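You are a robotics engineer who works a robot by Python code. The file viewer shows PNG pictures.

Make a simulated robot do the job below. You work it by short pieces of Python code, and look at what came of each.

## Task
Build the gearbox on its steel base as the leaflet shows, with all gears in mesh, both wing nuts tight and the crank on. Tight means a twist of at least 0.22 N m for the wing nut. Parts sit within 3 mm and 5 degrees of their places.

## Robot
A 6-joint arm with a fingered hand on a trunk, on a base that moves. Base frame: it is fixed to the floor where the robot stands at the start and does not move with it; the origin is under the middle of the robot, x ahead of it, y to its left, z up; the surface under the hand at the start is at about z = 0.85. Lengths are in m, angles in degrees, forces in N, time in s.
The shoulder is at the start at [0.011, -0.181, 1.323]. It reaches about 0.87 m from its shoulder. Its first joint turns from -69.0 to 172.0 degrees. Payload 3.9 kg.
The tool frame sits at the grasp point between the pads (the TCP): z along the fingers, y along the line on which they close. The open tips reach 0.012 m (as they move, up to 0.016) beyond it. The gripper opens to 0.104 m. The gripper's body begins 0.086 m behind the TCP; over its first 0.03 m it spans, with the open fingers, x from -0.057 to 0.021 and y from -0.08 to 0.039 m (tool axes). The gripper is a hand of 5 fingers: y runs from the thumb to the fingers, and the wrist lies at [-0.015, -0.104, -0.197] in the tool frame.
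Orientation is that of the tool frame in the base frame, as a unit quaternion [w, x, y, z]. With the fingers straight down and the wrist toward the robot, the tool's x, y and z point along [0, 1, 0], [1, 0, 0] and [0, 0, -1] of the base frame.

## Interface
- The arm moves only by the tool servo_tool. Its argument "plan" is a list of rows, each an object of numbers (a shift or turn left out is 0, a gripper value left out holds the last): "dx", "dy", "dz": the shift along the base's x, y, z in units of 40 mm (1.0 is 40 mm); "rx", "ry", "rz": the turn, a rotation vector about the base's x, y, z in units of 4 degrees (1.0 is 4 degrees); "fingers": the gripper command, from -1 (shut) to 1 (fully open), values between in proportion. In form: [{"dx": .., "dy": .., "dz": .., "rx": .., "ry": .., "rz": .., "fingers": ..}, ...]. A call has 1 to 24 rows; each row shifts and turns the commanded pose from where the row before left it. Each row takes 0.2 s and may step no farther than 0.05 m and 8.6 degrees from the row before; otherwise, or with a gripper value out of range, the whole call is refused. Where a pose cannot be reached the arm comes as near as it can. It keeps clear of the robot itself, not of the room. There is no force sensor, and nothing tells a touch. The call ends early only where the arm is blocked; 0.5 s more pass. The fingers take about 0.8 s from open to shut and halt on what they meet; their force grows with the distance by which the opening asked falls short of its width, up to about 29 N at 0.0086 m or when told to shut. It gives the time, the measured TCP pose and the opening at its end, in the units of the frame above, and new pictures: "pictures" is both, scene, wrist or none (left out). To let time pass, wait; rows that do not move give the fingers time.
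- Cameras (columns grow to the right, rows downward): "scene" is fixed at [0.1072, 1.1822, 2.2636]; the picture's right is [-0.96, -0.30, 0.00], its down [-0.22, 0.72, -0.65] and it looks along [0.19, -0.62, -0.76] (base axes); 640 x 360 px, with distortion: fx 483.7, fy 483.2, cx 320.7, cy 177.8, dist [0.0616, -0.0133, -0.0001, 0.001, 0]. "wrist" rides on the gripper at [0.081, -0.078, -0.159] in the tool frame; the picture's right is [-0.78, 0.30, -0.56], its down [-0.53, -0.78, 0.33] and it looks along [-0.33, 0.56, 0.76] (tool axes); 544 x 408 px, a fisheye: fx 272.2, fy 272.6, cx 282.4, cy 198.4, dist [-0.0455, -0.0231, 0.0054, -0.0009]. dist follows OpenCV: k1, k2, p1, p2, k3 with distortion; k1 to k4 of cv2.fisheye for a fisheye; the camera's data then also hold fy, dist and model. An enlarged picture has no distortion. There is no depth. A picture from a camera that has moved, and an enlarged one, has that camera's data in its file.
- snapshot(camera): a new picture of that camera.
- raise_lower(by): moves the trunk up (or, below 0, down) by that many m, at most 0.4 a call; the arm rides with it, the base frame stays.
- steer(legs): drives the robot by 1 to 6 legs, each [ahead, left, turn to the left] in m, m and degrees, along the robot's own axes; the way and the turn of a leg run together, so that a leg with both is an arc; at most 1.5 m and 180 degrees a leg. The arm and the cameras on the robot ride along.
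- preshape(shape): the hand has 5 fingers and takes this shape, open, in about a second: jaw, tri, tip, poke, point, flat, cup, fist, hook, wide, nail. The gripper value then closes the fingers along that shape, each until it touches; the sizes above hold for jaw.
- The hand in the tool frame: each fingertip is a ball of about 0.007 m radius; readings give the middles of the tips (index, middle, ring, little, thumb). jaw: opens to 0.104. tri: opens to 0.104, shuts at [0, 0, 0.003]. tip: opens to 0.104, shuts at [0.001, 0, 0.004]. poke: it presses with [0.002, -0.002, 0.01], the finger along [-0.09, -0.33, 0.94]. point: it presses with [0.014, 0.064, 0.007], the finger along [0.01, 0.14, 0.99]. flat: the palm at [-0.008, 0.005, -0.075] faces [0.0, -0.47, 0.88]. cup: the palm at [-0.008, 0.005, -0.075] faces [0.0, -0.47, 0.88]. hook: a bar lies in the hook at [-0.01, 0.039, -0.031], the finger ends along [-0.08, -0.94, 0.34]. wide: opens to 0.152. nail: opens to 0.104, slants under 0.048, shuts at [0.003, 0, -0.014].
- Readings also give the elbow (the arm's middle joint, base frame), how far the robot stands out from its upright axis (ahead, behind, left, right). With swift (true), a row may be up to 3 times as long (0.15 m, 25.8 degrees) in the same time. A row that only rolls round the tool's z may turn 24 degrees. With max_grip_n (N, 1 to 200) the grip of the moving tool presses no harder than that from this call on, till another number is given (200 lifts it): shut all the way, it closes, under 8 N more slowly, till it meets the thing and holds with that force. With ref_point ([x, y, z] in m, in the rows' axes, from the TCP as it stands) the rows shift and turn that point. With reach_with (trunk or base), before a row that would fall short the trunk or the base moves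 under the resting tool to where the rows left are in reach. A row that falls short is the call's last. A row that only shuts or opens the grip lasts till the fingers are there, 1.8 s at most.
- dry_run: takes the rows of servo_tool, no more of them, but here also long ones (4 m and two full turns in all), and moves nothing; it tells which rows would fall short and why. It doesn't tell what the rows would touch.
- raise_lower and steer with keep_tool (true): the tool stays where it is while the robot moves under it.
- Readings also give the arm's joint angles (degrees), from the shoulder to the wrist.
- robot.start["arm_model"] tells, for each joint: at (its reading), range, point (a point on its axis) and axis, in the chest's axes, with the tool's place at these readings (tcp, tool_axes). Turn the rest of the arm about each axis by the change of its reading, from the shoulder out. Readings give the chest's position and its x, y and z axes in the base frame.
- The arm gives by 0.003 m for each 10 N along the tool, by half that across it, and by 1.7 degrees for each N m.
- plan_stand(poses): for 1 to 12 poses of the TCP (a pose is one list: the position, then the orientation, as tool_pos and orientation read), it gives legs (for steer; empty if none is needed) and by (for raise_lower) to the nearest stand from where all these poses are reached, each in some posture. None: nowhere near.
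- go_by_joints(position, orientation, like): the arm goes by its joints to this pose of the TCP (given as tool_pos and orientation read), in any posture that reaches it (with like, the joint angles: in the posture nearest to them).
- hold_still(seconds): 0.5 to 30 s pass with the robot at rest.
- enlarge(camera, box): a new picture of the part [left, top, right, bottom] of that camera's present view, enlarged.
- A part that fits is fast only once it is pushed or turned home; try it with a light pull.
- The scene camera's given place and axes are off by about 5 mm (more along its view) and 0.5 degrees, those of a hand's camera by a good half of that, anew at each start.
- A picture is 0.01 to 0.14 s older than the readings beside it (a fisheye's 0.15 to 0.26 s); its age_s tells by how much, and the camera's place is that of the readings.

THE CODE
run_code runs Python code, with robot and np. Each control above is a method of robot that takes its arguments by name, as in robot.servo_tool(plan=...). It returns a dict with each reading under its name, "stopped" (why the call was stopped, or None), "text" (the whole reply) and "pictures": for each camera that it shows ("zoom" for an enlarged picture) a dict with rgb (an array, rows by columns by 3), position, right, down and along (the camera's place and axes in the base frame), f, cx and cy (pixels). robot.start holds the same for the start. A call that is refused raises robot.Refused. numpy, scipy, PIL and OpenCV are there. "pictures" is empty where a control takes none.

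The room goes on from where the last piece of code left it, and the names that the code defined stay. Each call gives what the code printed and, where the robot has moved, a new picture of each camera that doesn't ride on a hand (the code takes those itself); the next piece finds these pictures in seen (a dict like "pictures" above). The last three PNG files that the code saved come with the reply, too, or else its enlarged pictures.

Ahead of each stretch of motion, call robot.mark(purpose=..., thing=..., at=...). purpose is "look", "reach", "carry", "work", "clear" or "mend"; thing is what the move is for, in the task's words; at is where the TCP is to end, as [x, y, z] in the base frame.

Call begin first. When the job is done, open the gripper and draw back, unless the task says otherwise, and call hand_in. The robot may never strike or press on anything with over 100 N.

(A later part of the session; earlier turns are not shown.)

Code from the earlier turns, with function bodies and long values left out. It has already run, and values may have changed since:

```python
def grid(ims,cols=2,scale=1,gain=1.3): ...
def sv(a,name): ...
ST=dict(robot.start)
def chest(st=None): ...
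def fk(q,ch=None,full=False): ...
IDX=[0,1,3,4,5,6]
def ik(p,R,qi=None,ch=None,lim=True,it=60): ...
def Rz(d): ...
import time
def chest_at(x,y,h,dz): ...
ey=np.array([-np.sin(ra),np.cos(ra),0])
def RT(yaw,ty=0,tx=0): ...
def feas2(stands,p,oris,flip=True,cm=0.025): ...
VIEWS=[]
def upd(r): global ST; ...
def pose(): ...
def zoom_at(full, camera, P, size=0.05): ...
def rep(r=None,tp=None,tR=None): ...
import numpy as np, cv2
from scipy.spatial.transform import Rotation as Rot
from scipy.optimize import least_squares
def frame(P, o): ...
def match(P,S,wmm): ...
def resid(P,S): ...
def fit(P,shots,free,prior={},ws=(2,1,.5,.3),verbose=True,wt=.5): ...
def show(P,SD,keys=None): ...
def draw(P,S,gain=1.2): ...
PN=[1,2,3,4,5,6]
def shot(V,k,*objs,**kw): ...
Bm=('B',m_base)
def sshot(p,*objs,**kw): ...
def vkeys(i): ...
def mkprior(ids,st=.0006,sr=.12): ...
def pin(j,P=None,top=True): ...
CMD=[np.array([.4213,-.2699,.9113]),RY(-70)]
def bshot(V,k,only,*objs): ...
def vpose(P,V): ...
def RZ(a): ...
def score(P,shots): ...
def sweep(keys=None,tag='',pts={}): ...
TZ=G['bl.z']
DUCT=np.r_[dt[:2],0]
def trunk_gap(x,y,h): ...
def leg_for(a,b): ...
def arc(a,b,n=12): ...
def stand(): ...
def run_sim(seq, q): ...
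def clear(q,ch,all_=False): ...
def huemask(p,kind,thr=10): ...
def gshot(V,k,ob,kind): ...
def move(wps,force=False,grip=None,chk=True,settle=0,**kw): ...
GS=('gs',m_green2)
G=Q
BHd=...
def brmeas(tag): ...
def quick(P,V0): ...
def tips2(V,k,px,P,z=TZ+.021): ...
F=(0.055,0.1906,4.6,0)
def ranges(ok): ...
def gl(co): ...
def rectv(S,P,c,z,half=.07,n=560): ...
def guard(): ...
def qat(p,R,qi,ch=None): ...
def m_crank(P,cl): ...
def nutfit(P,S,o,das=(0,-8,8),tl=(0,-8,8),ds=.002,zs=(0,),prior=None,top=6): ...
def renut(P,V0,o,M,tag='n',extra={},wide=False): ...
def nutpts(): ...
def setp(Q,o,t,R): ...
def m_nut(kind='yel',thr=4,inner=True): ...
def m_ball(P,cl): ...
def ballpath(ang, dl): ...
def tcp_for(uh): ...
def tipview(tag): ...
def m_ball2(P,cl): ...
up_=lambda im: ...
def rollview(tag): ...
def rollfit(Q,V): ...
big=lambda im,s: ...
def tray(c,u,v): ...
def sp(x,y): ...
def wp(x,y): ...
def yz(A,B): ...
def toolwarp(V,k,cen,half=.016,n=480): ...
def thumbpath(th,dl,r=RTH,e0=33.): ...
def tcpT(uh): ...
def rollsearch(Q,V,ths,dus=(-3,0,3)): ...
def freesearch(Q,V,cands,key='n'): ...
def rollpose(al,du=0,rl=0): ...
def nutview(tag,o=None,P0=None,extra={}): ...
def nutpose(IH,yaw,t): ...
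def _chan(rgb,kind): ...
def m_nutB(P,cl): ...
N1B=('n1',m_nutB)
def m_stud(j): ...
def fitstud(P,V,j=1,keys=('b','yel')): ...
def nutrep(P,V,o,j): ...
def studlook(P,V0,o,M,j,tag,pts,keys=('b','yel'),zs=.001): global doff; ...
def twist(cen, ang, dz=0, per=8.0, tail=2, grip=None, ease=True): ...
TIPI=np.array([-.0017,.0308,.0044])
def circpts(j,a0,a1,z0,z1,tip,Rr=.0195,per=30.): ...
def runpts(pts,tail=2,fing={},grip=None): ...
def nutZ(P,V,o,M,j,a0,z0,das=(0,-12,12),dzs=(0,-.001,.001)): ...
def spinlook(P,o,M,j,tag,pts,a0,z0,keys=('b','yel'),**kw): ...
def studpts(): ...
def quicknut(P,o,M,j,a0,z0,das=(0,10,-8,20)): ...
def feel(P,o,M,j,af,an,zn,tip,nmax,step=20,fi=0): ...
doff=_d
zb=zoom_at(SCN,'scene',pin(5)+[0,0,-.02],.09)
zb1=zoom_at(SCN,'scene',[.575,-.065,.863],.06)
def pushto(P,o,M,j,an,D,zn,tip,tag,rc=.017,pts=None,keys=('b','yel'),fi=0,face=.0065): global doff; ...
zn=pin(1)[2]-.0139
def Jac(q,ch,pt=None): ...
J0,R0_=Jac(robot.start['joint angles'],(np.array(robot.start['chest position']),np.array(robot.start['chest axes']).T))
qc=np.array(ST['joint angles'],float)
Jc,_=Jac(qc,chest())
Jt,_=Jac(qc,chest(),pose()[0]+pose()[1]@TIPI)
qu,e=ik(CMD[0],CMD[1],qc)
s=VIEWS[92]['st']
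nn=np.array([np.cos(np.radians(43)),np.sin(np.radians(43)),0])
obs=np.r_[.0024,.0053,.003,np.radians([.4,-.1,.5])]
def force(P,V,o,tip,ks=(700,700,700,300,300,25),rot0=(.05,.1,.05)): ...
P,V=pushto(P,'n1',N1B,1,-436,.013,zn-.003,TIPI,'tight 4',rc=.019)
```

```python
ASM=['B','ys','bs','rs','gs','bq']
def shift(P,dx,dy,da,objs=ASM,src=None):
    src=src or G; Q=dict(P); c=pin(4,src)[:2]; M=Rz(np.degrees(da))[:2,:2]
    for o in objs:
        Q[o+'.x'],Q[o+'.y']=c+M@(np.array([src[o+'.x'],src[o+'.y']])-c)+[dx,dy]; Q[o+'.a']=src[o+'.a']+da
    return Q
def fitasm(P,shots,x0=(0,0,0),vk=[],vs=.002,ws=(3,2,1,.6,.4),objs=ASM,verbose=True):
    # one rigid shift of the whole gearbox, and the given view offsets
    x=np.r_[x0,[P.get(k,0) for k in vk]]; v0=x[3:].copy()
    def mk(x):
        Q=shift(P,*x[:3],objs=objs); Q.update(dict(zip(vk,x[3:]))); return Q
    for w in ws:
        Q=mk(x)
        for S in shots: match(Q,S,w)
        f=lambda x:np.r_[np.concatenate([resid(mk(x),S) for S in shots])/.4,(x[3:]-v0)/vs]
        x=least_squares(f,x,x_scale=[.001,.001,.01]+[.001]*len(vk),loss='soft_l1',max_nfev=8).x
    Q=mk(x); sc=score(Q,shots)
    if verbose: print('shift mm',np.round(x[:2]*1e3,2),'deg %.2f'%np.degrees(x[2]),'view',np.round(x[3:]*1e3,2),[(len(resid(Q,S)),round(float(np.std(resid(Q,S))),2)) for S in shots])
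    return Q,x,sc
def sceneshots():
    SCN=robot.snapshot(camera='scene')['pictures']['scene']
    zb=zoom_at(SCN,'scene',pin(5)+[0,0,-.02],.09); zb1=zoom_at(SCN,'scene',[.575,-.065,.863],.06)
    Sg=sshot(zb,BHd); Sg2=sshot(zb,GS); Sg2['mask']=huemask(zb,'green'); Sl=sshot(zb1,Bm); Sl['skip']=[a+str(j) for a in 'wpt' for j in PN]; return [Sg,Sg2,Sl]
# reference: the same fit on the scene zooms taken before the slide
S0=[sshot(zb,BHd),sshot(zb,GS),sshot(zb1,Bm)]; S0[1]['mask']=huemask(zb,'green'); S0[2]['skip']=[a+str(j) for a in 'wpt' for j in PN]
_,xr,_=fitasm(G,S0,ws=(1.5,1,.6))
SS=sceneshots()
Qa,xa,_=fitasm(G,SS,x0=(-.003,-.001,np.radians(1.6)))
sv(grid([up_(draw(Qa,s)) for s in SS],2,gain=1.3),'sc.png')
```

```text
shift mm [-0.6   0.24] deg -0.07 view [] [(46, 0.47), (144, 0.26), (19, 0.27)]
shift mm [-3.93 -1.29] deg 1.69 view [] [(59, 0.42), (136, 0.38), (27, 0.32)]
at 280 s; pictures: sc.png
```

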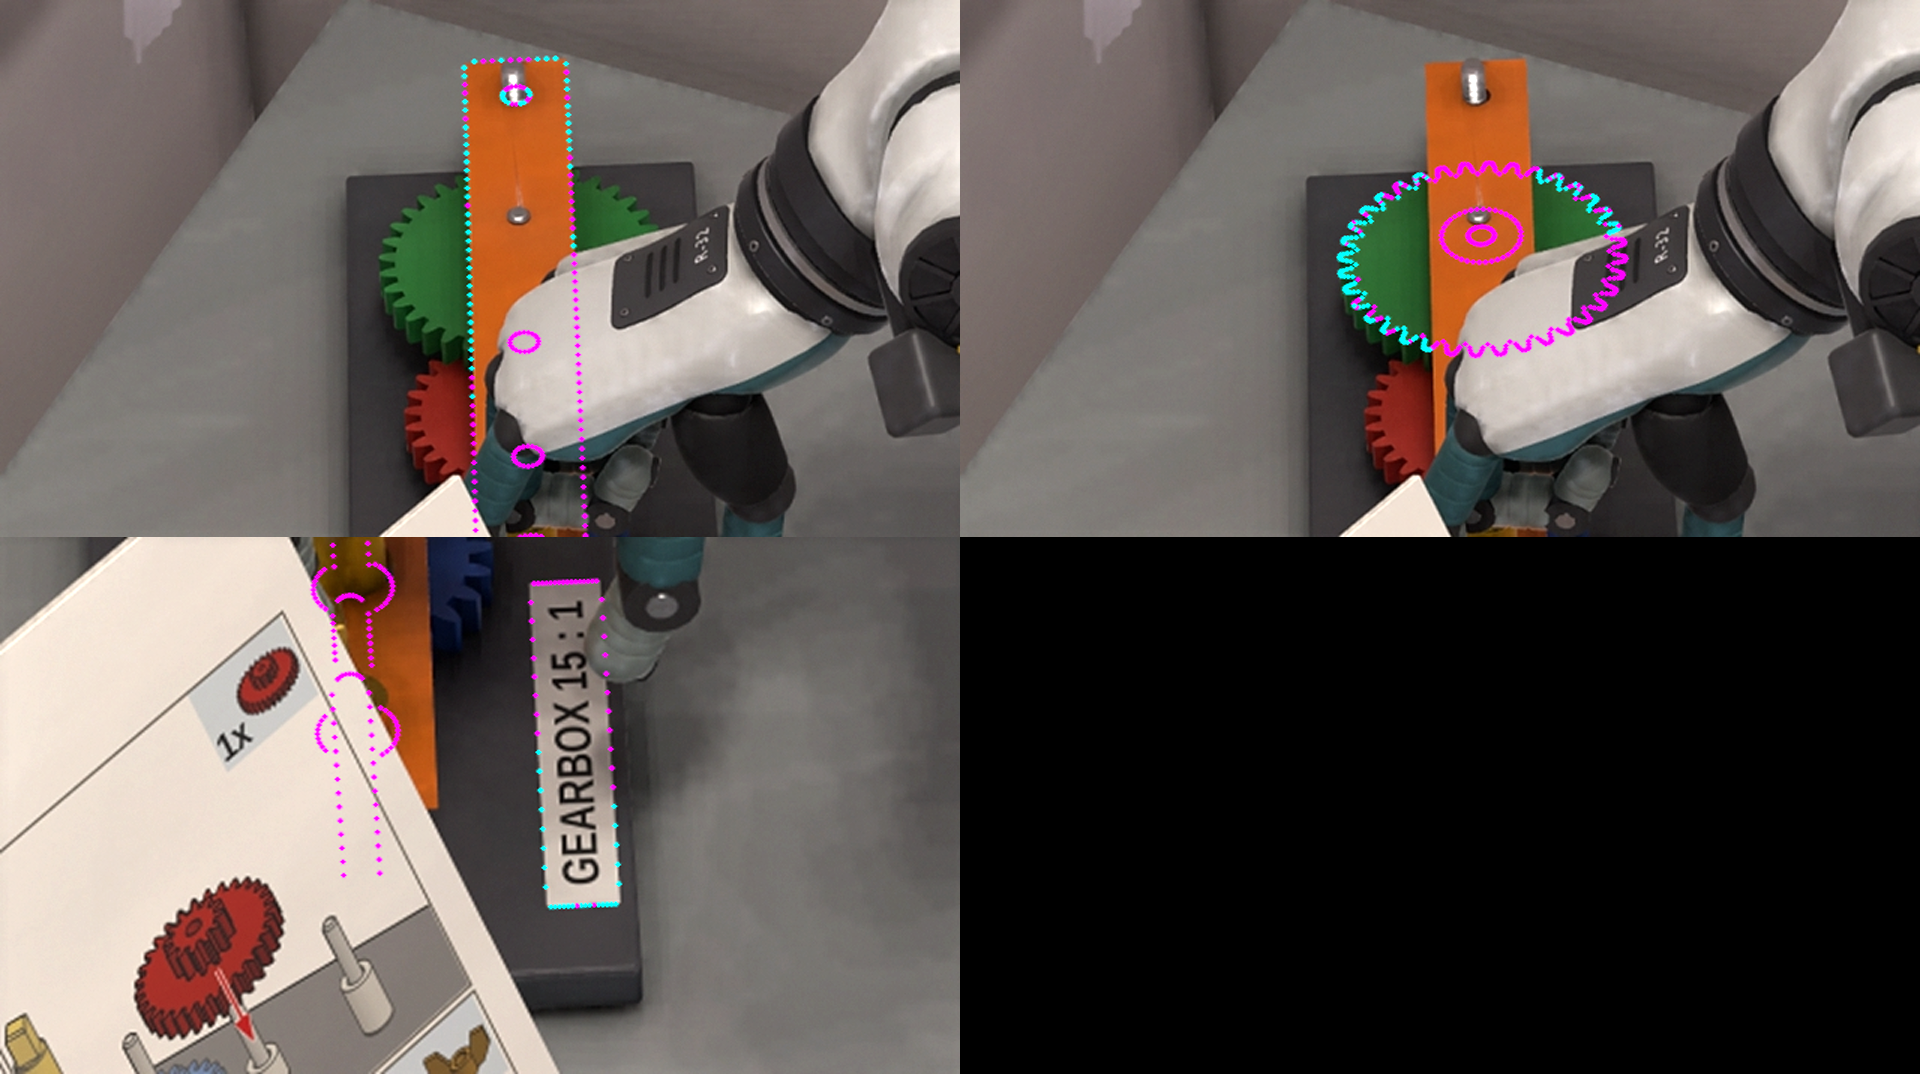

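```python
G0=dict(G); G.update({k:v for k,v in shift(G,*(xa-xr)).items() if k.split('.')[0] in ASM}); print(pin(1),pin(6),np.degrees(G['B.a']))
P=dict(P); P.update({k:G[k] for k in G if k.split('.')[0] in ASM})
_d=doff.copy(); doff=pose()[0]-CMD[0]+np.array([0.0008,.0022,.0012])
P,V=spinlook(P,'n1',N1B,1,'tight 4b',studpts(),-421,zn,das=(0,6,-6),dzs=(0,)); doff=_d; force(P,V,'n1',TIPI)
A1=np.degrees(P['n1.a']-G['B.a']); print('nut angle to the row',A1)
import itertools
cand=[(x,y,h,dz) for h in (10,20,30,40,50,60,70,80) for x in (-.02,.02,.05) for y in (-.08,0,.08,.16,.24) for dz in (0,-.08,-.16) if trunk_gap(x,y,h)>.012]
print(len(cand))
yaws=np.arange(40,166,5); t_=time.time()
okA=feas2(cand,[*pin(1)[:2],.935],[(y,0,0) for y in yaws],cm=.02)[0]; print(time.time()-t_)
for s,o in zip(cand,okA):
    if o[yaws>=125].any(): print(s,round(trunk_gap(*s[:3]),3),ranges(o))
```

```text
[ 0.6027 -0.0244  0.9311] [ 0.6984 -0.2777  0.9311] -69.30024754144485
fit: 3/3.23 10/1.73 6/0.67
v106.0=5.95(0.65) v106.1=1.19(0.25) v106.2=-5.06(0.78) v106.3=0.25(0.14) v106.4=0.03(0.15) v106.5=-0.16(0.14) bq.x=620.24(0.29) bq.y=-71.12(0.25) bs.a=23.00(0.57)
true-cmd [ 9.0133  6.3048 -0.0699]
[14, 9, 8] nut vs stud top [  0.16  -0.04 -13.46] dir -420.2
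[-0.001, 0.0332, 0.004] [-0.0006, -0.0339, 0.0023] 0.0511
F radial,normal,up [  6.6  25.5 -10.7] obs [10.7  3.8 -1.6] [ 0.76 -0.67  0.32] pred [4.4 4.1 3.1] [ 0.91 -0.76 -0.22]
nut angle to the row -350.9245940846905
249
1.4269180297851562
(0.02, -0.08, 10, -0.08) 0.031 [(40, 125)]
(0.02, 0.08, 10, 0) 0.044 [(45, 125)]
(-0.02, 0, 20, -0.08) 0.072 [(40, 110), (130, 130)]
(0.02, -0.08, 20, 0) 0.025 [(65, 130)]
(0.02, 0, 20, 0) 0.032 [(50, 125), (145, 145)]
(-0.02, -0.08, 30, 0) 0.053 [(40, 125)]
(-0.02, 0, 30, 0) 0.06 [(40, 135)]
(-0.02, 0.08, 30, 0) 0.067 [(40, 125)]
(-0.02, 0.16, 30, 0) 0.074 [(40, 120), (135, 135)]
(0.02, -0.08, 30, 0) 0.013 [(50, 130)]
(-0.02, -0.08, 40, 0) 0.047 [(40, 150)]
(-0.02, 0, 40, 0) 0.053 [(75, 130)]
(-0.02, 0.08, 40, 0) 0.06 [(70, 130)]
(-0.02, 0.08, 40, -0.08) 0.06 [(85, 125)]
(-0.02, 0.16, 40, 0) 0.067 [(70, 130)]
(-0.02, 0.16, 40, -0.08) 0.067 [(95, 125)]
(-0.02, 0.24, 40, 0) 0.074 [(75, 125)]
(-0.02, 0.24, 40, -0.08) 0.074 [(100, 125)]
(0.02, 0, 40, 0) 0.013 [(100, 135)]
(0.02, 0, 40, -0.08) 0.013 [(105, 125)]
(0.02, 0.08, 40, 0) 0.02 [(70, 70), (90, 135)]
(0.02, 0.08, 40, -0.08) 0.02 [(95, 95), (105, 135)]
(0.02, 0.08, 40, -0.16) 0.02 [(110, 130)]
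(0.02, 0.16, 40, 0) 0.027 [(90, 140)]
(0.02, 0.16, 40, -0.08) 0.027 [(115, 140)]
(0.02, 0.16, 40, -0.16) 0.027 [(125, 135)]
(0.02, 0.24, 40, 0) 0.034 [(100, 140)]
(0.02, 0.24, 40, -0.08) 0.034 [(125, 140)]
(0.02, 0.24, 40, -0.16) 0.034 [(135, 150)]
(-0.02, -0.08, 50, 0) 0.046 [(105, 140)]
(-0.02, -0.08, 50, -0.08) 0.046 [(115, 130)]
(-0.02, -0.08, 50, -0.16) 0.046 [(115, 125)]
(-0.02, 0, 50, 0) 0.052 [(105, 145)]
(-0.02, 0, 50, -0.08) 0.052 [(115, 140)]
(-0.02, 0, 50, -0.16) 0.052 [(120, 135)]
(-0.02, 0.08, 50, 0) 0.059 [(100, 145)]
(-0.02, 0.08, 50, -0.08) 0.059 [(120, 145)]
(-0.02, 0.08, 50, -0.16) 0.059 [(130, 140)]
(-0.02, 0.16, 50, 0) 0.066 [(110, 150)]
(-0.02, 0.16, 50, -0.08) 0.066 [(135, 150)]
(-0.02, 0.16, 50, -0.16) 0.066 [(150, 150), (165, 165)]
(-0.02, 0.24, 50, 0) 0.073 [(110, 145)]
(-0.02, 0.24, 50, -0.08) 0.073 [(140, 150)]
(0.02, 0, 50, 0) 0.012 [(120, 150)]
(0.02, 0, 50, -0.08) 0.012 [(130, 150)]
(0.02, 0, 50, -0.16) 0.012 [(135, 145)]
(0.02, 0.08, 50, 0) 0.019 [(120, 160)]
(0.02, 0.08, 50, -0.08) 0.019 [(145, 160)]
(0.02, 0.08, 50, -0.16) 0.019 [(155, 160)]
(0.02, 0.16, 50, 0) 0.026 [(140, 165)]
(0.02, 0.24, 50, 0) 0.033 [(135, 135), (145, 165)]
(-0.02, -0.08, 60, 0) 0.05 [(125, 155)]
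(-0.02, -0.08, 60, -0.08) 0.05 [(135, 150)]
(-0.02, -0.08, 60, -0.16) 0.05 [(135, 145)]
(-0.02, 0, 60, 0) 0.057 [(120, 165)]
(-0.02, 0, 60, -0.08) 0.057 [(145, 165)]
(-0.02, 0, 60, -0.16) 0.057 [(160, 160)]
(-0.02, 0.08, 60, 0) 0.064 [(135, 165)]
(-0.02, 0.16, 60, 0) 0.071 [(145, 165)]
(-0.02, 0.24, 60, 0) 0.077 [(130, 165)]
(0.02, 0, 60, 0) 0.017 [(140, 165)]
(-0.02, -0.08, 70, 0) 0.055 [(135, 165)]
(-0.02, -0.08, 70, -0.08) 0.055 [(165, 165)]
(-0.02, 0, 70, 0) 0.061 [(165, 165)]
(0.02, -0.08, 70, 0) 0.015 [(155, 165)]
at 280 s; pictures: a106.png
```

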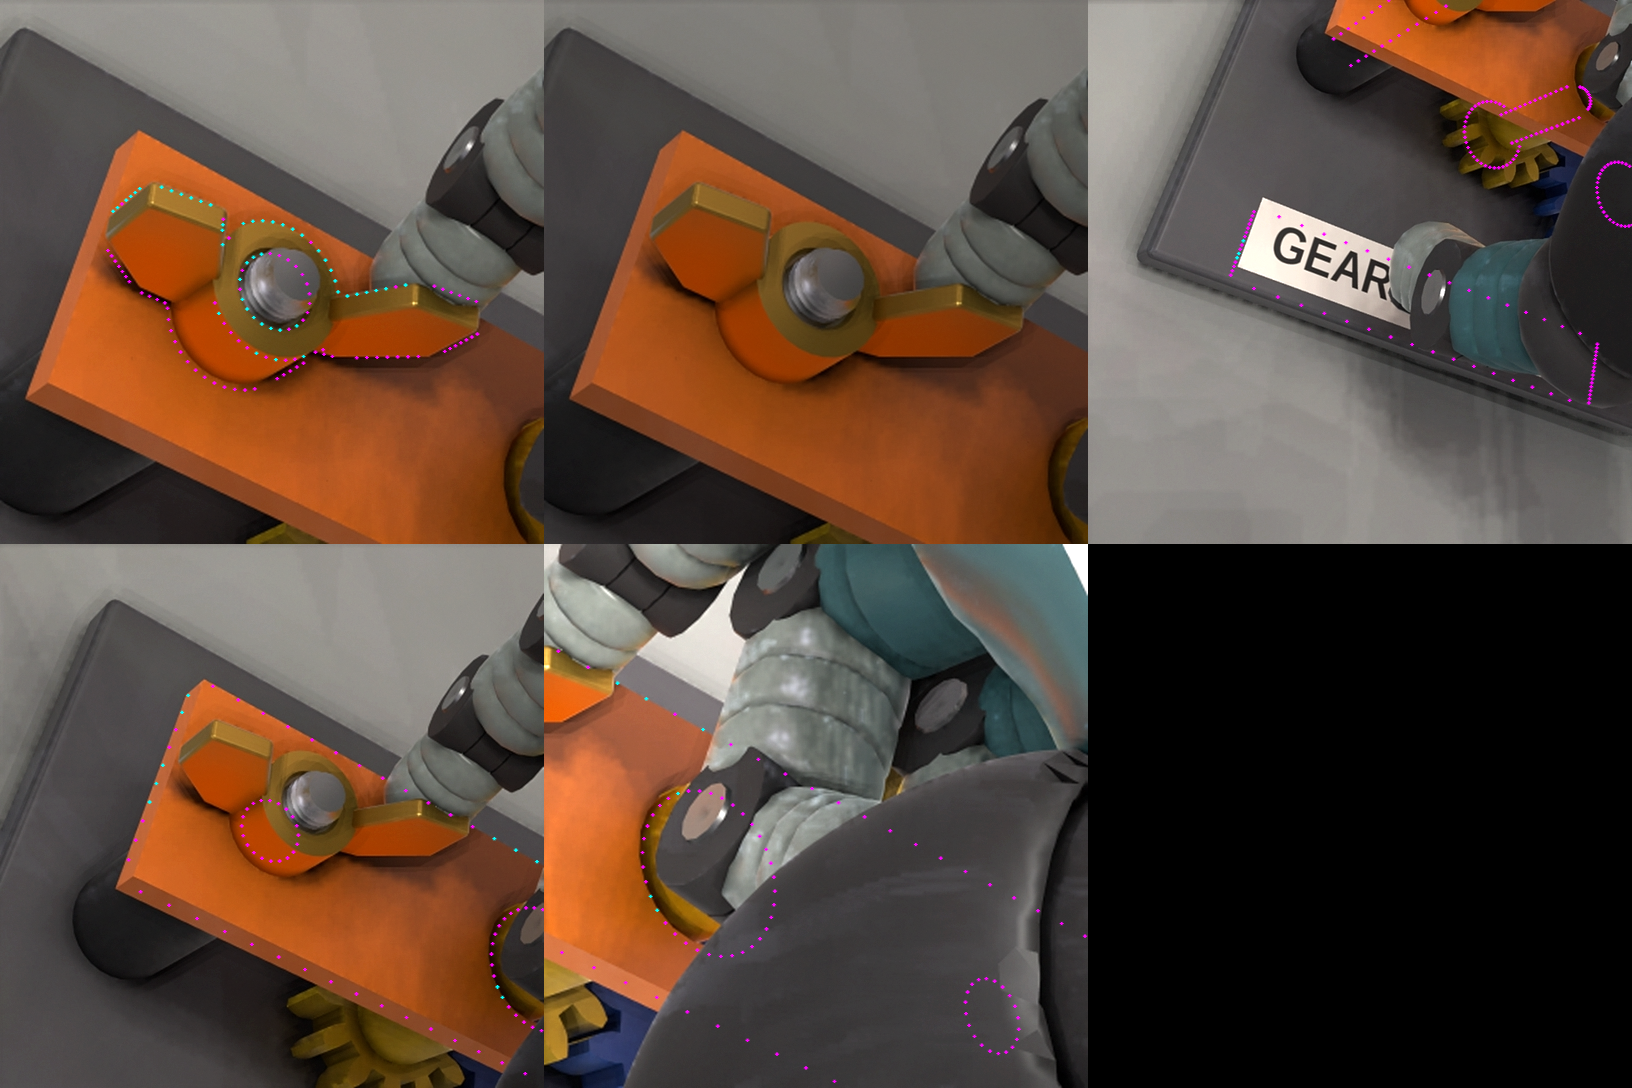

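```python
def refit(P,V,j=1,keys=('b','yel'),rng=(-.004,0,.004)):
    best=[]; sh=([bshot(V,'label',['label'])] if j==1 and 'label' in V['z'] else [])+[shot(V,k,BHd) for k in keys if k in V['z']]+([gshot(V,'gs',GS,'green')] if 'gs' in V['z'] else [])
    for dx in rng:
        for dy in rng:
            Q=dict(P); Q.update({k:G[k] for k in G if k.split('.')[0] in ASM}); vk=vkeys(V['id'])
            for k,x in zip(vk,[dx,dy+.0015,.001,0,0,0]): Q[k]=x
            pr=mkprior([V['id']],.002,.15); pr={k:((Q.get(k,0),v[1]) if k.startswith('v') else v) for k,v in pr.items()}
            try: Q,SD=fit(Q,sh,vk,pr,ws=(3,2,1,.5),verbose=False); best.append((score(Q,sh),Q,SD))
            except Exception: pass
    best.sort(key=lambda b:-b[0]); s,Q,SD=best[0]; score(Q,sh); print([int(b[0]) for b in best[:4]]); show(Q,SD); print('true-cmd',(vpose(Q,V)[0]-CMD[0])*1e3); return Q,sh
P,sh=refit(P,V)
P,S=nutZ(P,V,'n1',N1B,1,-421,zn,das=(0,),dzs=(0,)); force(P,V,'n1',TIPI); A1=np.degrees(P['n1.a']-G['B.a']); print('nut angle to the row',A1)
print(V['pose'][0],pose()[0],CMD[0])
sv(grid([draw(P,s) for s in [S]+sh[:2]],3),'r.png')
```

```text
[73, 73, 63, 61]
v106.0=0.87(0.22) v106.1=2.13(0.14) v106.2=1.31(0.29) v106.3=0.11(0.12) v106.4=-0.04(0.12) v106.5=-0.00(0.11)
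true-cmd [3.9284 7.2529 6.2985]
[38] nut vs stud top [ -0.06  -0.09 -13.68] dir -421.5
F radial,normal,up [-0.1 14.6 -0.2] obs [5.6 4.8 4.8] [ 0.63 -0.74  0.48] pred [4.5 4.3 5.1] [ 0.88 -0.9  -0.16]
nut angle to the row -352.1699844746127
[ 0.5831 -0.0456  0.9337] [ 0.5848 -0.0452  0.9341] [ 0.5801 -0.0508  0.9287]
at 280 s; pictures: r.png
```

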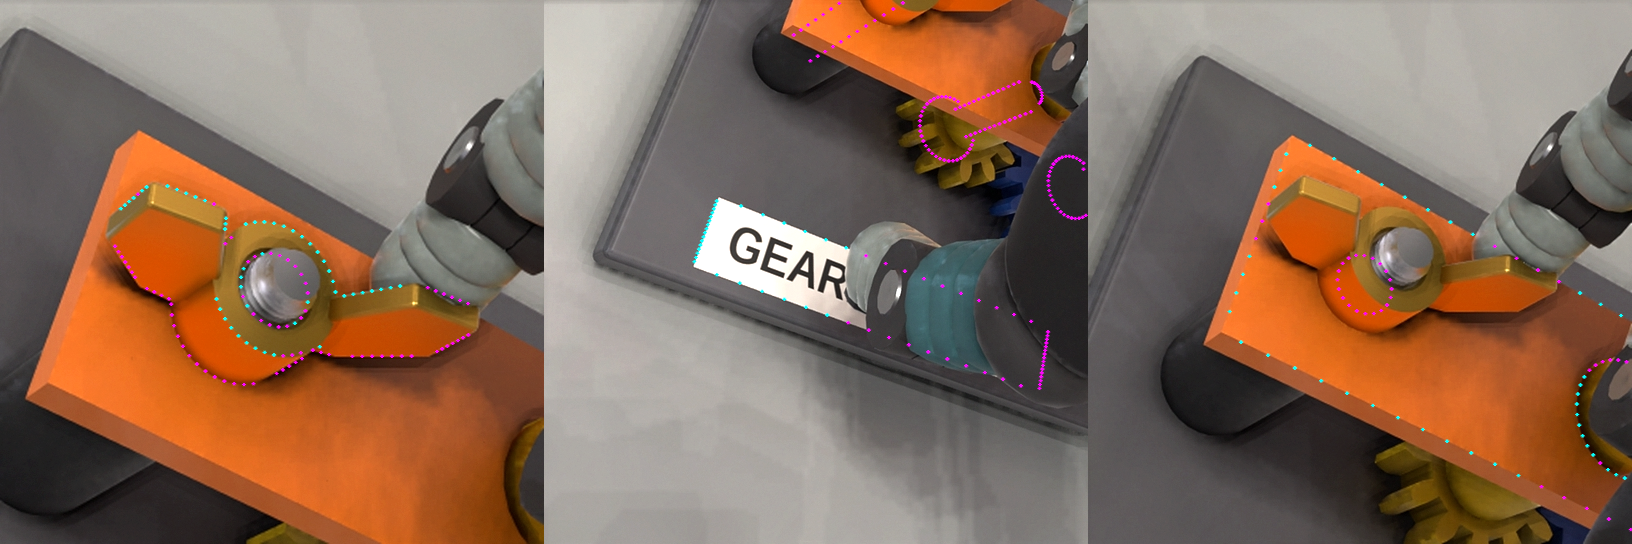

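```python
n2=np.array([G['n2.x'],G['n2.y'],TZ]); print(n2,np.degrees(G['n2.a']))
pg2=n2+Rz(309.2)@[.014,0,0]+[0,0,.0175]
cand=[(x,y,h,dz) for h in (30,40,50,60,70,80) for x in (-.02,0,.02,.04) for y in (-.12,-.06,0,.06,.12,.18) for dz in (0,-.08,-.16,-.24) if trunk_gap(x,y,h)>.014]
oris=[(y,ty,tx) for y in (25,39,50,60,75) for ty in (-24,-12,0,12) for tx in (0,-8)]
t_=time.time(); okB,QB,cB=feas2(cand,pg2,oris,cm=.015); print(len(cand),time.time()-t_)
for k,o in enumerate(oris):
    idx=np.where(okB[:,k])[0]
    if len(idx):
        idx=idx[np.argsort(-cB[idx,k])][:4]; print(o,okB[:,k].sum(),[(cand[i],round(float(cB[i,k]),3),int(QB[i,k,3])) for i in idx])
```

```text
[0.8066 0.1858 0.8493] 129.23152931283303
408 3.794529676437378
(25, 0, -8) 1 [((0, 0, 80, -0.08), 0.018, 70)]
(25, 12, 0) 38 [((0, 0.18, 60, -0.16), 0.02, 62), ((0, -0.06, 80, -0.16), 0.02, 67), ((-0.02, -0.06, 80, -0.24), 0.02, 62), ((0, -0.12, 80, -0.24), 0.02, 61)]
(25, 12, -8) 12 [((-0.02, 0.12, 80, 0), 0.028, 25), ((0.02, -0.06, 80, -0.08), 0.019, 70), ((0.02, 0.06, 70, -0.08), 0.018, 75), ((-0.02, -0.12, 80, -0.24), 0.018, 66)]
(39, 0, 0) 20 [((-0.02, -0.06, 80, -0.24), 0.022, 60), ((0, 0.06, 70, -0.16), 0.022, 71), ((0.02, 0.06, 80, 0), 0.022, 62), ((0, 0, 80, -0.08), 0.022, 63)]
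(39, 0, -8) 21 [((0, -0.12, 80, -0.24), 0.02, 71), ((0.02, -0.06, 80, -0.08), 0.017, 70), ((0.02, 0.06, 70, -0.08), 0.017, 75), ((0.02, -0.06, 70, -0.16), 0.017, 71)]
(39, 12, -8) 84 [((0, -0.06, 80, 0), 0.02, 25), ((0.02, 0.18, 80, 0), 0.02, 37), ((0, 0, 70, -0.24), 0.02, 73), ((0.02, -0.12, 80, 0), 0.02, 28)]
(50, 0, 0) 41 [((-0.02, 0.12, 80, -0.08), 0.018, 41), ((0.02, 0.18, 80, 0), 0.018, 34), ((-0.02, -0.06, 80, -0.24), 0.018, 44), ((-0.02, 0.12, 70, -0.16), 0.018, 58)]
(50, 0, -8) 62 [((0.02, 0.18, 80, 0), 0.026, 48), ((-0.02, 0.06, 80, -0.08), 0.026, 49), ((0.02, 0.12, 80, 0), 0.026, 45), ((-0.02, 0, 70, -0.24), 0.026, 55)]
(60, -12, 0) 19 [((0, 0.06, 70, -0.16), 0.025, 73), ((0.02, -0.12, 80, -0.16), 0.025, 62), ((0.02, 0.06, 70, -0.08), 0.025, 72), ((0.02, 0, 70, -0.24), 0.025, 79)]
(60, -12, -8) 39 [((0, 0, 80, 0), 0.022, 53), ((0.02, 0, 70, -0.16), 0.022, 79), ((0, 0.06, 70, -0.08), 0.022, 68), ((0.02, 0.06, 70, 0), 0.022, 61)]
(60, 0, -8) 84 [((-0.02, -0.06, 80, -0.08), 0.019, 22), ((0.04, 0.18, 80, 0), 0.018, 44), ((-0.02, -0.12, 80, -0.16), 0.018, 28), ((-0.02, 0.12, 70, -0.16), 0.018, 51)]
(75, -24, -8) 54 [((0, 0, 70, -0.08), 0.02, 65), ((0, -0.06, 80, 0), 0.02, 47), ((-0.02, 0.06, 70, -0.08), 0.02, 61), ((-0.02, 0, 70, -0.16), 0.02, 67)]
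(75, -12, 0) 50 [((-0.02, 0.12, 80, -0.08), 0.021, 39), ((0, 0.06, 80, -0.08), 0.021, 50), ((-0.02, 0.12, 70, -0.16), 0.021, 56), ((0.02, 0, 70, -0.24), 0.021, 68)]
(75, -12, -8) 93 [((0.02, -0.12, 80, -0.24), 0.024, 65), ((-0.02, 0.06, 70, -0.24), 0.024, 60), ((0, 0, 80, 0), 0.024, 28), ((-0.02, 0.12, 70, -0.16), 0.024, 51)]
at 280 s; pictures: none, as the robot has not moved
```

```python
for st,o in [((.02,.12,80,0),(50,0,-8)),((.02,.06,80,0),(39,0,0)),((.02,.06,70,0),(60,-12,-8)),((.02,.06,70,0),(50,0,-8)),((.02,.06,70,0),(50,-6,-4)),((.02,.06,65,0),(55,-6,-6)),((.02,.08,60,0),(55,-6,-6)),((.02,.08,60,-.08),(55,-6,-6)),((.02,.06,70,-.08),(50,-6,-4)),((.02,.06,55,0),(55,-12,-8))]:
    ok,Qs,c=feas2([st],pg2,[o],cm=.0); q=Qs[0,0]; ch=chest_at(*st); print(st,o,ok[0,0],np.round(q),round(float(c[0,0]),3),clear(q,ch,True),round(trunk_gap(*st[:3]),3))
```

```text
(0.02, 0.12, 80, 0) (50, 0, -8) True [-40.  66.   0.  46.   1.  22.  86.] 0.026 {'wall': (0.296, 'elbow'), 'duct': (0.029, 'flange'), 'back': (0.026, 'hand'), 'leaf': (0.04, 'cam'), 'table': (0.067, 'wrist')} 0.037
(0.02, 0.06, 80, 0) (39, 0, 0) True [-28.  71.   0.  63.  71. -21.  23.] 0.022 {'wall': (0.275, 'elbow'), 'duct': (0.027, 'flange'), 'back': (0.022, 'hand'), 'leaf': (0.03, 'fore'), 'table': (0.114, 'wrist')} 0.032
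(0.02, 0.06, 70, 0) (60, -12, -8) True [ -2.  58.   0.  61.  68. -28. -24.] 0.022 {'wall': (0.246, 'elbow'), 'duct': (0.034, 'hand'), 'back': (0.039, 'hand'), 'leaf': (0.022, 'cam'), 'table': (0.115, 'wrist')} 0.026
(0.02, 0.06, 70, 0) (50, 0, -8) True [  2.  58.   0.  57.  75. -31. -17.] 0.026 {'wall': (0.256, 'elbow'), 'duct': (0.029, 'flange'), 'back': (0.026, 'hand'), 'leaf': (0.031, 'fore'), 'table': (0.114, 'wrist')} 0.026
(0.02, 0.06, 70, 0) (50, -6, -4) True [  3.  56.   0.  59.  58. -35.  -8.] 0.013 {'wall': (0.262, 'elbow'), 'duct': (0.029, 'hand'), 'back': (0.03, 'hand'), 'leaf': (0.013, 'fore'), 'table': (0.124, 'wrist')} 0.026
(0.02, 0.06, 65, 0) (55, -6, -6) True [ 16.  50.   0.  53.  61. -39. -27.] 0.015 {'wall': (0.275, 'elbow'), 'duct': (0.029, 'hand'), 'back': (0.031, 'hand'), 'leaf': (0.015, 'fore'), 'table': (0.119, 'wrist')} 0.026
(0.02, 0.08, 60, 0) (55, -6, -6) True [ 24.  46.   0.  49.  58. -43. -33.] 0.004 {'wall': (0.295, 'elbow'), 'duct': (0.029, 'hand'), 'back': (0.031, 'hand'), 'leaf': (0.004, 'fore'), 'table': (0.118, 'wrist')} 0.024
(0.02, 0.08, 60, -0.08) (55, -6, -6) True [ 17.  53.   0.  66.  57. -50. -19.] 0.016 {'wall': (0.252, 'elbow'), 'duct': (0.029, 'hand'), 'back': (0.031, 'hand'), 'leaf': (0.016, 'fore'), 'table': (0.113, 'elbow')} 0.024
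(0.02, 0.06, 70, -0.08) (50, -6, -4) True [-13.  72.   0.  74.  64. -33.  10.] 0.026 {'wall': (0.22, 'elbow'), 'duct': (0.029, 'hand'), 'back': (0.03, 'hand'), 'leaf': (0.026, 'wrist'), 'table': (0.111, 'wrist')} 0.026
(0.02, 0.06, 55, 0) (55, -12, -8) False [ 32.  36.   0.  47.  43. -40. -35.] -0.013 {'wall': (0.265, 'upper'), 'duct': (0.037, 'hand'), 'back': (0.039, 'hand'), 'leaf': (-0.013, 'fore'), 'table': (0.113, 'wrist')} 0.019
at 280 s; pictures: none, as the robot has not moved
```

```python
def wallgap(x,y): return float((np.array([x,y,0])-DUCT)@ey-.285)
cand=[(x,y,h,dz) for h in (34,38,42,46,50) for x in (-.06,-.04,-.02,0,.015) for y in (-.01,.03,.07,.11) for dz in (0,.025) if trunk_gap(x,y,h)>.016 and wallgap(x,y)>.03]
yaws=np.arange(60,157,4); out=[]
for ty in (0,-8,8):
    okA,QA,cA=feas2(cand,[*pin(1)[:2],.936],[(y,ty,0) for y in yaws],cm=.022)
    for s,o in zip(cand,okA):
        for a,b in ranges(o):
            if b>=144 and a<=108: out.append((a,b,ty,s))
out.sort(key=lambda o:o[0]); 
for o in out[:25]: print(o,round(wallgap(*o[3][:2]),3))
```

```text
(60, 144, 0, (-0.02, 0.03, 34, 0.025)) 0.084
(60, 148, 0, (-0.02, -0.01, 38, 0.025)) 0.044
(60, 144, 0, (-0.04, 0.03, 42, 0.025)) 0.083
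(60, 144, 0, (-0.04, 0.07, 42, 0.025)) 0.122
(60, 144, -8, (-0.04, -0.01, 34, 0)) 0.043
(60, 148, -8, (-0.04, 0.03, 34, 0)) 0.083
(60, 152, -8, (-0.02, -0.01, 34, 0.025)) 0.044
(60, 144, -8, (-0.02, 0.03, 34, 0.025)) 0.084
(60, 144, -8, (-0.04, -0.01, 38, 0)) 0.043
(60, 148, -8, (-0.04, -0.01, 38, 0.025)) 0.043
(60, 148, -8, (-0.04, 0.03, 38, 0.025)) 0.083
(60, 148, -8, (-0.04, 0.07, 38, 0.025)) 0.122
(60, 148, -8, (-0.04, 0.11, 38, 0.025)) 0.162
(60, 144, -8, (-0.02, -0.01, 38, 0.025)) 0.044
(60, 144, -8, (-0.02, 0.03, 38, 0.025)) 0.084
(60, 144, -8, (-0.02, 0.07, 38, 0.025)) 0.124
(60, 144, -8, (-0.02, 0.11, 38, 0.025)) 0.164
(60, 144, -8, (-0.06, -0.01, 42, 0)) 0.041
(60, 148, -8, (-0.06, 0.03, 42, 0)) 0.081
(60, 148, -8, (-0.06, 0.07, 42, 0)) 0.121
(60, 144, -8, (-0.06, 0.11, 42, 0)) 0.161
(60, 144, -8, (-0.04, 0.11, 42, 0.025)) 0.162
(60, 148, -8, (-0.06, 0.07, 46, 0.025)) 0.121
(72, 144, 0, (-0.04, 0.07, 50, 0.025)) 0.122
(72, 148, -8, (-0.04, 0.07, 42, 0.025)) 0.122
at 280 s; pictures: none, as the robot has not moved
```

```python
yaws=np.arange(40,165,4)
for st in [F,(.05,.18,14,0),(.04,.15,25,0),(.03,.12,35,0),(.025,.09,45,0)]:
  for tx in (0,8):
    print(st,tx,{ty:ranges(feas2([st],[*pin(1)[:2],.936],[(y,ty,tx) for y in yaws],cm=.022)[0][0]) for ty in (-10,-20,-30,-40)})
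```

```text
(0.055, 0.1906, 4.6, 0) 0 {-10: [(40, 112)], -20: [(48, 124)], -30: [(56, 132)], -40: [(64, 140)]}
(0.055, 0.1906, 4.6, 0) 8 {-10: [(44, 112)], -20: [(60, 128)], -30: [(72, 140)], -40: [(76, 148)]}
(0.05, 0.18, 14, 0) 0 {-10: [(40, 120)], -20: [(40, 132)], -30: [(40, 140)], -40: [(44, 148)]}
(0.05, 0.18, 14, 0) 8 {-10: [(40, 120)], -20: [(40, 136)], -30: [(44, 148)], -40: [(52, 156)]}
(0.04, 0.15, 25, 0) 0 {-10: [(40, 132)], -20: [(40, 144)], -30: [(40, 88), (96, 152)], -40: [(40, 80), (120, 156)]}
(0.04, 0.15, 25, 0) 8 {-10: [(40, 136)], -20: [(40, 152)], -30: [(40, 164)], -40: [(40, 96), (124, 164)]}
(0.03, 0.12, 35, 0) 0 {-10: [(96, 148)], -20: [(40, 40), (116, 156)], -30: [(40, 52), (108, 112), (128, 164)], -40: [(40, 60), (120, 120), (136, 164)]}
(0.03, 0.12, 35, 0) 8 {-10: [(40, 56), (84, 156)], -20: [(40, 60), (120, 164)], -30: [(40, 64), (120, 120), (140, 164)], -40: [(40, 68), (128, 132), (148, 164)]}
(0.025, 0.09, 45, 0) 0 {-10: [(120, 164)], -20: [(136, 164)], -30: [(144, 164)], -40: [(40, 44), (148, 164)]}
(0.025, 0.09, 45, 0) 8 {-10: [(128, 164)], -20: [(148, 164)], -30: [(40, 48), (156, 164)], -40: [(40, 52), (164, 164)]}
at 280 s; pictures: none, as the robot has not moved
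```

```python
vs_={v['tag']:v for v in VIEWS}
ims=[]
for tag,k in (('nut over stud1','n'),('upright','n'),('roll 6','n')):
    v=vs_[tag]; th=np.array(v['st']['fingertips'][4]); im=toolwarp(v,k,th+[-.002,-.008,-.01],half=.024,n=480); ims.append(im); print(tag,th)
sv(grid(ims,3,gain=1.6),'t.png')
```

```text
nut over stud1 [ 0.0005 -0.0074  0.0019]
upright [ 0.     -0.0226  0.0027]
roll 6 [ 0.0004 -0.0304  0.0028]
at 280 s; pictures: t.png
```

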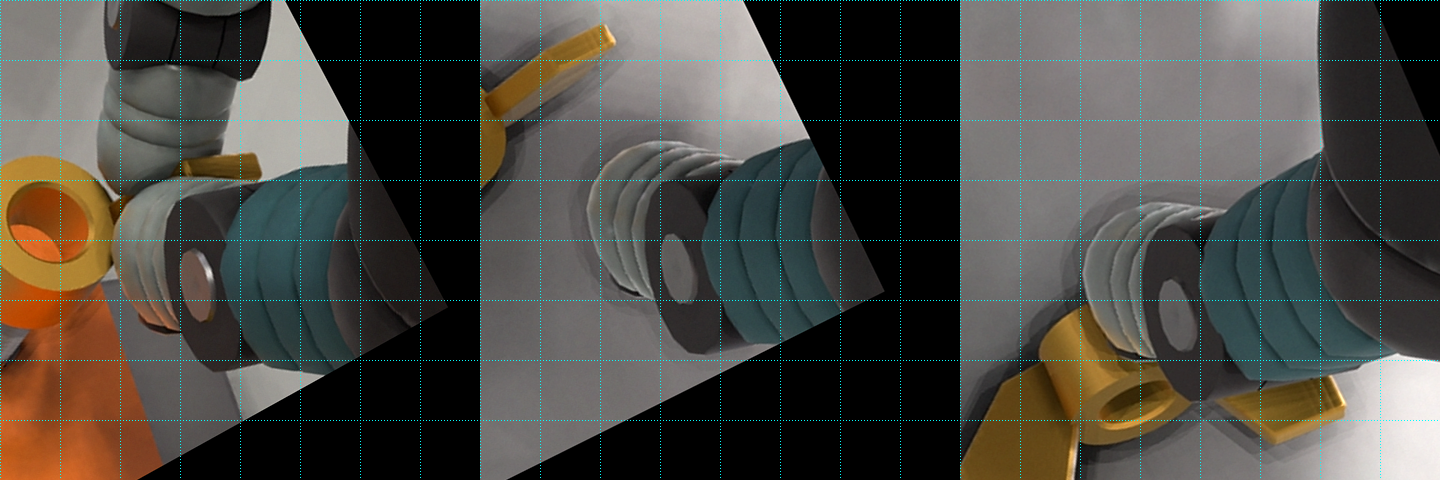

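```python
qc=np.array(ST['joint angles'],float); Fn=tuple(stand()) if len(stand())==4 else (*stand(),0); print(Fn)
TY,TX=-12,6
def spanpose(yaw,j,h=.0145,ty=None,tx=None):
    R=RT(yaw,TY if ty is None else ty,TX if tx is None else tx); return np.r_[pin(j)[:2],pin(j)[2]-.0138+h]-R@np.array([-.0016,-.0012,.0041]),R
for S1 in [(.03,.12,30,0),(.03,.12,33,0),(.025,.10,33,0),(.02,.08,33,0),(.02,.1,36,0)]:
  for yh in (95,105):
    ph,Rh=spanpose(yh,1,.042)
    seq=[(Fn,CMD[0]+(ph-CMD[0])*t,RT(16+(yh-16)*t,TY*t,TX*t)) for t in np.linspace(0,1,12)]
    r1=run_sim(seq,qc)
    sts=[(Fn[0]+(S1[0]-Fn[0])*t,Fn[1]+(S1[1]-Fn[1])*t,Fn[2]+(S1[2]-Fn[2])*t,0) for t in np.linspace(0,1,10)]
    r2=run_sim([(s,ph,Rh) for s in sts],r1['q'])
    r3=run_sim([(S1,*spanpose(y,1,.042)) for y in np.linspace(yh,147,8)]+[(S1,*spanpose(y,1)) for y in np.linspace(147,88,10)],r2['q'])
    print(S1,yh,[(r['err'],r['marg'],r['clr'],r['q6'],r['q4'],r['gap']) for r in (r1,r2,r3)],r3['q'])
```

```text
(0.0551, 0.1906, 4.6, 0.0010000000000000009)
(0.03, 0.12, 30, 0) 95 [(np.float64(0.0), 10, (0.059, 'leaf:hand'), 80, 87, 0.023), (np.float64(0.0), 9, (0.044, 'wall:elbow'), 72, 87, 0.02), (np.float64(0.0), 2, (0.044, 'wall:elbow'), 69, 82, 0.02)] [ -0.  53.   0. 105.  70. -69. -51.]
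(0.03, 0.12, 30, 0) 105 [(np.float64(0.0), 5, (0.06, 'leaf:hand'), 80, 82, 0.023), (np.float64(0.0), 5, (0.056, 'wall:elbow'), 79, 82, 0.02), (np.float64(0.0), 2, (0.051, 'leaf:hand'), 69, 82, 0.02)] [ -0.  53.   0. 105.  70. -69. -51.]
(0.03, 0.12, 33, 0) 95 [(np.float64(0.0), 10, (0.059, 'leaf:hand'), 80, 87, 0.023), (np.float64(0.0), 9, (0.02, 'wall:elbow'), 59, 87, 0.018), (np.float64(0.0), 7, (0.02, 'wall:elbow'), 58, 85, 0.018)] [ -9.  64.   0. 107.  76. -58. -47.]
(0.03, 0.12, 33, 0) 105 [(np.float64(0.0), 5, (0.06, 'leaf:hand'), 80, 82, 0.023), (np.float64(0.0), 5, (0.032, 'wall:elbow'), 68, 82, 0.018), (np.float64(0.0), 7, (0.026, 'wall:elbow'), 58, 85, 0.018)] [ -9.  64.   0. 107.  76. -58. -47.]
(0.025, 0.1, 33, 0) 95 [(np.float64(0.0), 10, (0.059, 'leaf:hand'), 80, 87, 0.023), (np.float64(0.0), 9, (0.024, 'wall:elbow'), 67, 87, 0.021), (np.float64(0.0), 5, (0.024, 'wall:elbow'), 65, 84, 0.021)] [ -3.  57.   0. 106.  70. -65. -47.]
(0.025, 0.1, 33, 0) 105 [(np.float64(0.0), 5, (0.06, 'leaf:hand'), 80, 82, 0.023), (np.float64(0.0), 5, (0.035, 'wall:elbow'), 74, 82, 0.021), (np.float64(0.0), 5, (0.031, 'wall:elbow'), 65, 84, 0.021)] [ -3.  57.   0. 106.  70. -65. -47.]
(0.02, 0.08, 33, 0) 95 [(np.float64(0.0), 10, (0.059, 'leaf:hand'), 80, 87, 0.023), (np.float64(0.0), 9, (0.031, 'wall:elbow'), 74, 87, 0.023), (np.float64(0.0), 3, (0.031, 'wall:elbow'), 71, 82, 0.024)] [  2.  50.   0. 105.  65. -71. -47.]
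(0.02, 0.08, 33, 0) 105 [(np.float64(0.0), 5, (0.06, 'leaf:hand'), 80, 82, 0.023), (np.float64(0.0), 5, (0.042, 'wall:elbow'), 80, 82, 0.023), (np.float64(0.0), 3, (0.039, 'wall:elbow'), 71, 82, 0.024)] [  2.  50.   0. 105.  65. -71. -47.]
(0.02, 0.1, 36, 0) 95 [(np.float64(0.0), 10, (0.059, 'leaf:hand'), 80, 87, 0.023), (np.float64(0.0), 9, (0.009, 'wall:elbow'), 53, 87, 0.023), (np.float64(0.0), 10, (0.009, 'wall:elbow'), 53, 84, 0.024)] [-12.  67.   0. 107.  76. -54. -44.]
(0.02, 0.1, 36, 0) 105 [(np.float64(0.0), 5, (0.06, 'leaf:hand'), 80, 82, 0.023), (np.float64(0.0), 5, (0.02, 'wall:elbow'), 63, 82, 0.023), (np.float64(0.0), 10, (0.014, 'wall:elbow'), 54, 84, 0.024)] [-12.  67.   0. 107.  76. -54. -44.]
at 280 s; pictures: none, as the robot has not moved
```

```python
S1=(.025,.10,33,0); doff=np.array([-.0015,.0022,.001])
ph,Rh=spanpose(103,1,.042); ph=ph-doff
robot.mark(purpose='reach',thing='wing nut',at=[float(x) for x in spanpose(147,1)[0]])
pc=CMD[0].copy()
W=[(pc+[.009,.007,.006],CMD[1]),(pc+[.010,.008,.034],CMD[1]),((pc+[.01,.008,.034]+ph)/2+[0,0,.002],RT(58,-5,3)),(ph,Rh)]
r=move(W,step=.03,rad=.006,width=.032,wspan=(.3,.8))
Fn=tuple(stand()); leg=leg_for(Fn,S1); print(leg,run_sim([(s,ph,Rh) for s in arc(Fn,S1)],ST['joint angles']))
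r=upd(robot.steer(legs=[leg],keep_tool=True)); print(r['stopped'],stand()); rep(r,*CMD); print(r['joint angles'])
```

```text
check: err 0.0000 margin 6 maxstep 6 (0.063, 'leaf:hand') [  35.   17.    0.   83.   51. -109.  -89.]
t=283.9 p=[ 0.601  -0.0263  0.9643] yaw=102.26 z_axis=[ 0.2281 -0.0594 -0.9718] w=0.0327 err_mm=[-0.5 -0.8  2.5] err_deg=[-0.21 -0.19 -0.13]
[-0.05819063068816413, -0.07688310431908059, 28.4] {'err': np.float64(0.0), 'marg': 6, 'clr': (0.033, 'wall:elbow'), 'q6': 73, 'q4': 82, 'gap': 0.021, 'q': array([  2.,  60.,   0., 103.,  82., -73., -63.])}
None (0.0242, 0.0999, 33.0, 0.0010000000000000009)
t=288.4 p=[ 0.5989 -0.0272  0.9629] yaw=102.13 z_axis=[ 0.2215 -0.0544 -0.9736] w=0.0327 err_mm=[-2.6 -1.7  1.1] err_deg=[ 0.11  0.19 -0.23]
[1.0, 61.4, 0.0, 104.7, 82.9, -71.8, -62.0]
at 288 s; pictures: scene
```

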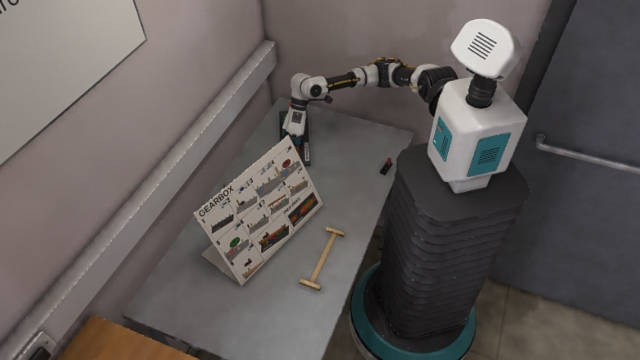

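```python
pa,Ra=spanpose(147,1,.033); pa=pa-doff
r=move([(pa,Ra)],step=.03,settle=2)
def studpts(): return {'label':(pin(2,top=False)+RZ(G['B.a'])@[-.02,-.048,0],.06),'b':(np.r_[pin(1)[:2],.917],.04),'yel':(pin(2)+[0,0,.03],.03),'st':(pin(1)-[0,0,.005],.016),'n':(np.r_[pin(1)[:2],.927],.032)}
V=sweep(tag='span hover',pts=studpts()); print(V['z'].keys())
P,sh=refit(P,V)
P,S=nutZ(P,V,'n1',N1B,1,118.5,zn,das=(0,),dzs=(0,)); print(ST['fingertips'])
sv(grid([draw(P,s) for s in [S]+sh]+[V['full']['rgb']],3),'r.png')
```

```text
check: err 0.0000 margin 5 maxstep 6 (0.033, 'wall:elbow') [  22.   46.    0.   85.   79. -110. -110.]
t=290.8 p=[ 0.599  -0.0287  0.9543] yaw=146.33 z_axis=[ 0.1993  0.1157 -0.9731] w=0.0327 err_mm=[-2.5 -1.   1.5] err_deg=[-0.04  0.06 -0.04]
dict_keys(['label', 'b', 'yel', 'st', 'n'])
[77, 76, 75, 73]
v107.0=-1.21(0.16) v107.1=-1.60(0.23) v107.2=1.58(0.36) v107.3=0.09(0.11) v107.4=0.03(0.11) v107.5=-0.26(0.10)
true-cmd [-3.6029 -2.2979  2.491 ]
[33] nut vs stud top [  0.13  -0.04 -14.04] dir 119.6
[[-0.0002, 0.0225, 0.0044], [-0.01, -0.0042, -0.0469], [-0.025, -0.0065, -0.0565], [-0.0351, -0.008, -0.0623], [0.0001, -0.024, 0.0032]]
at 291 s; pictures: scene, r.png
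```

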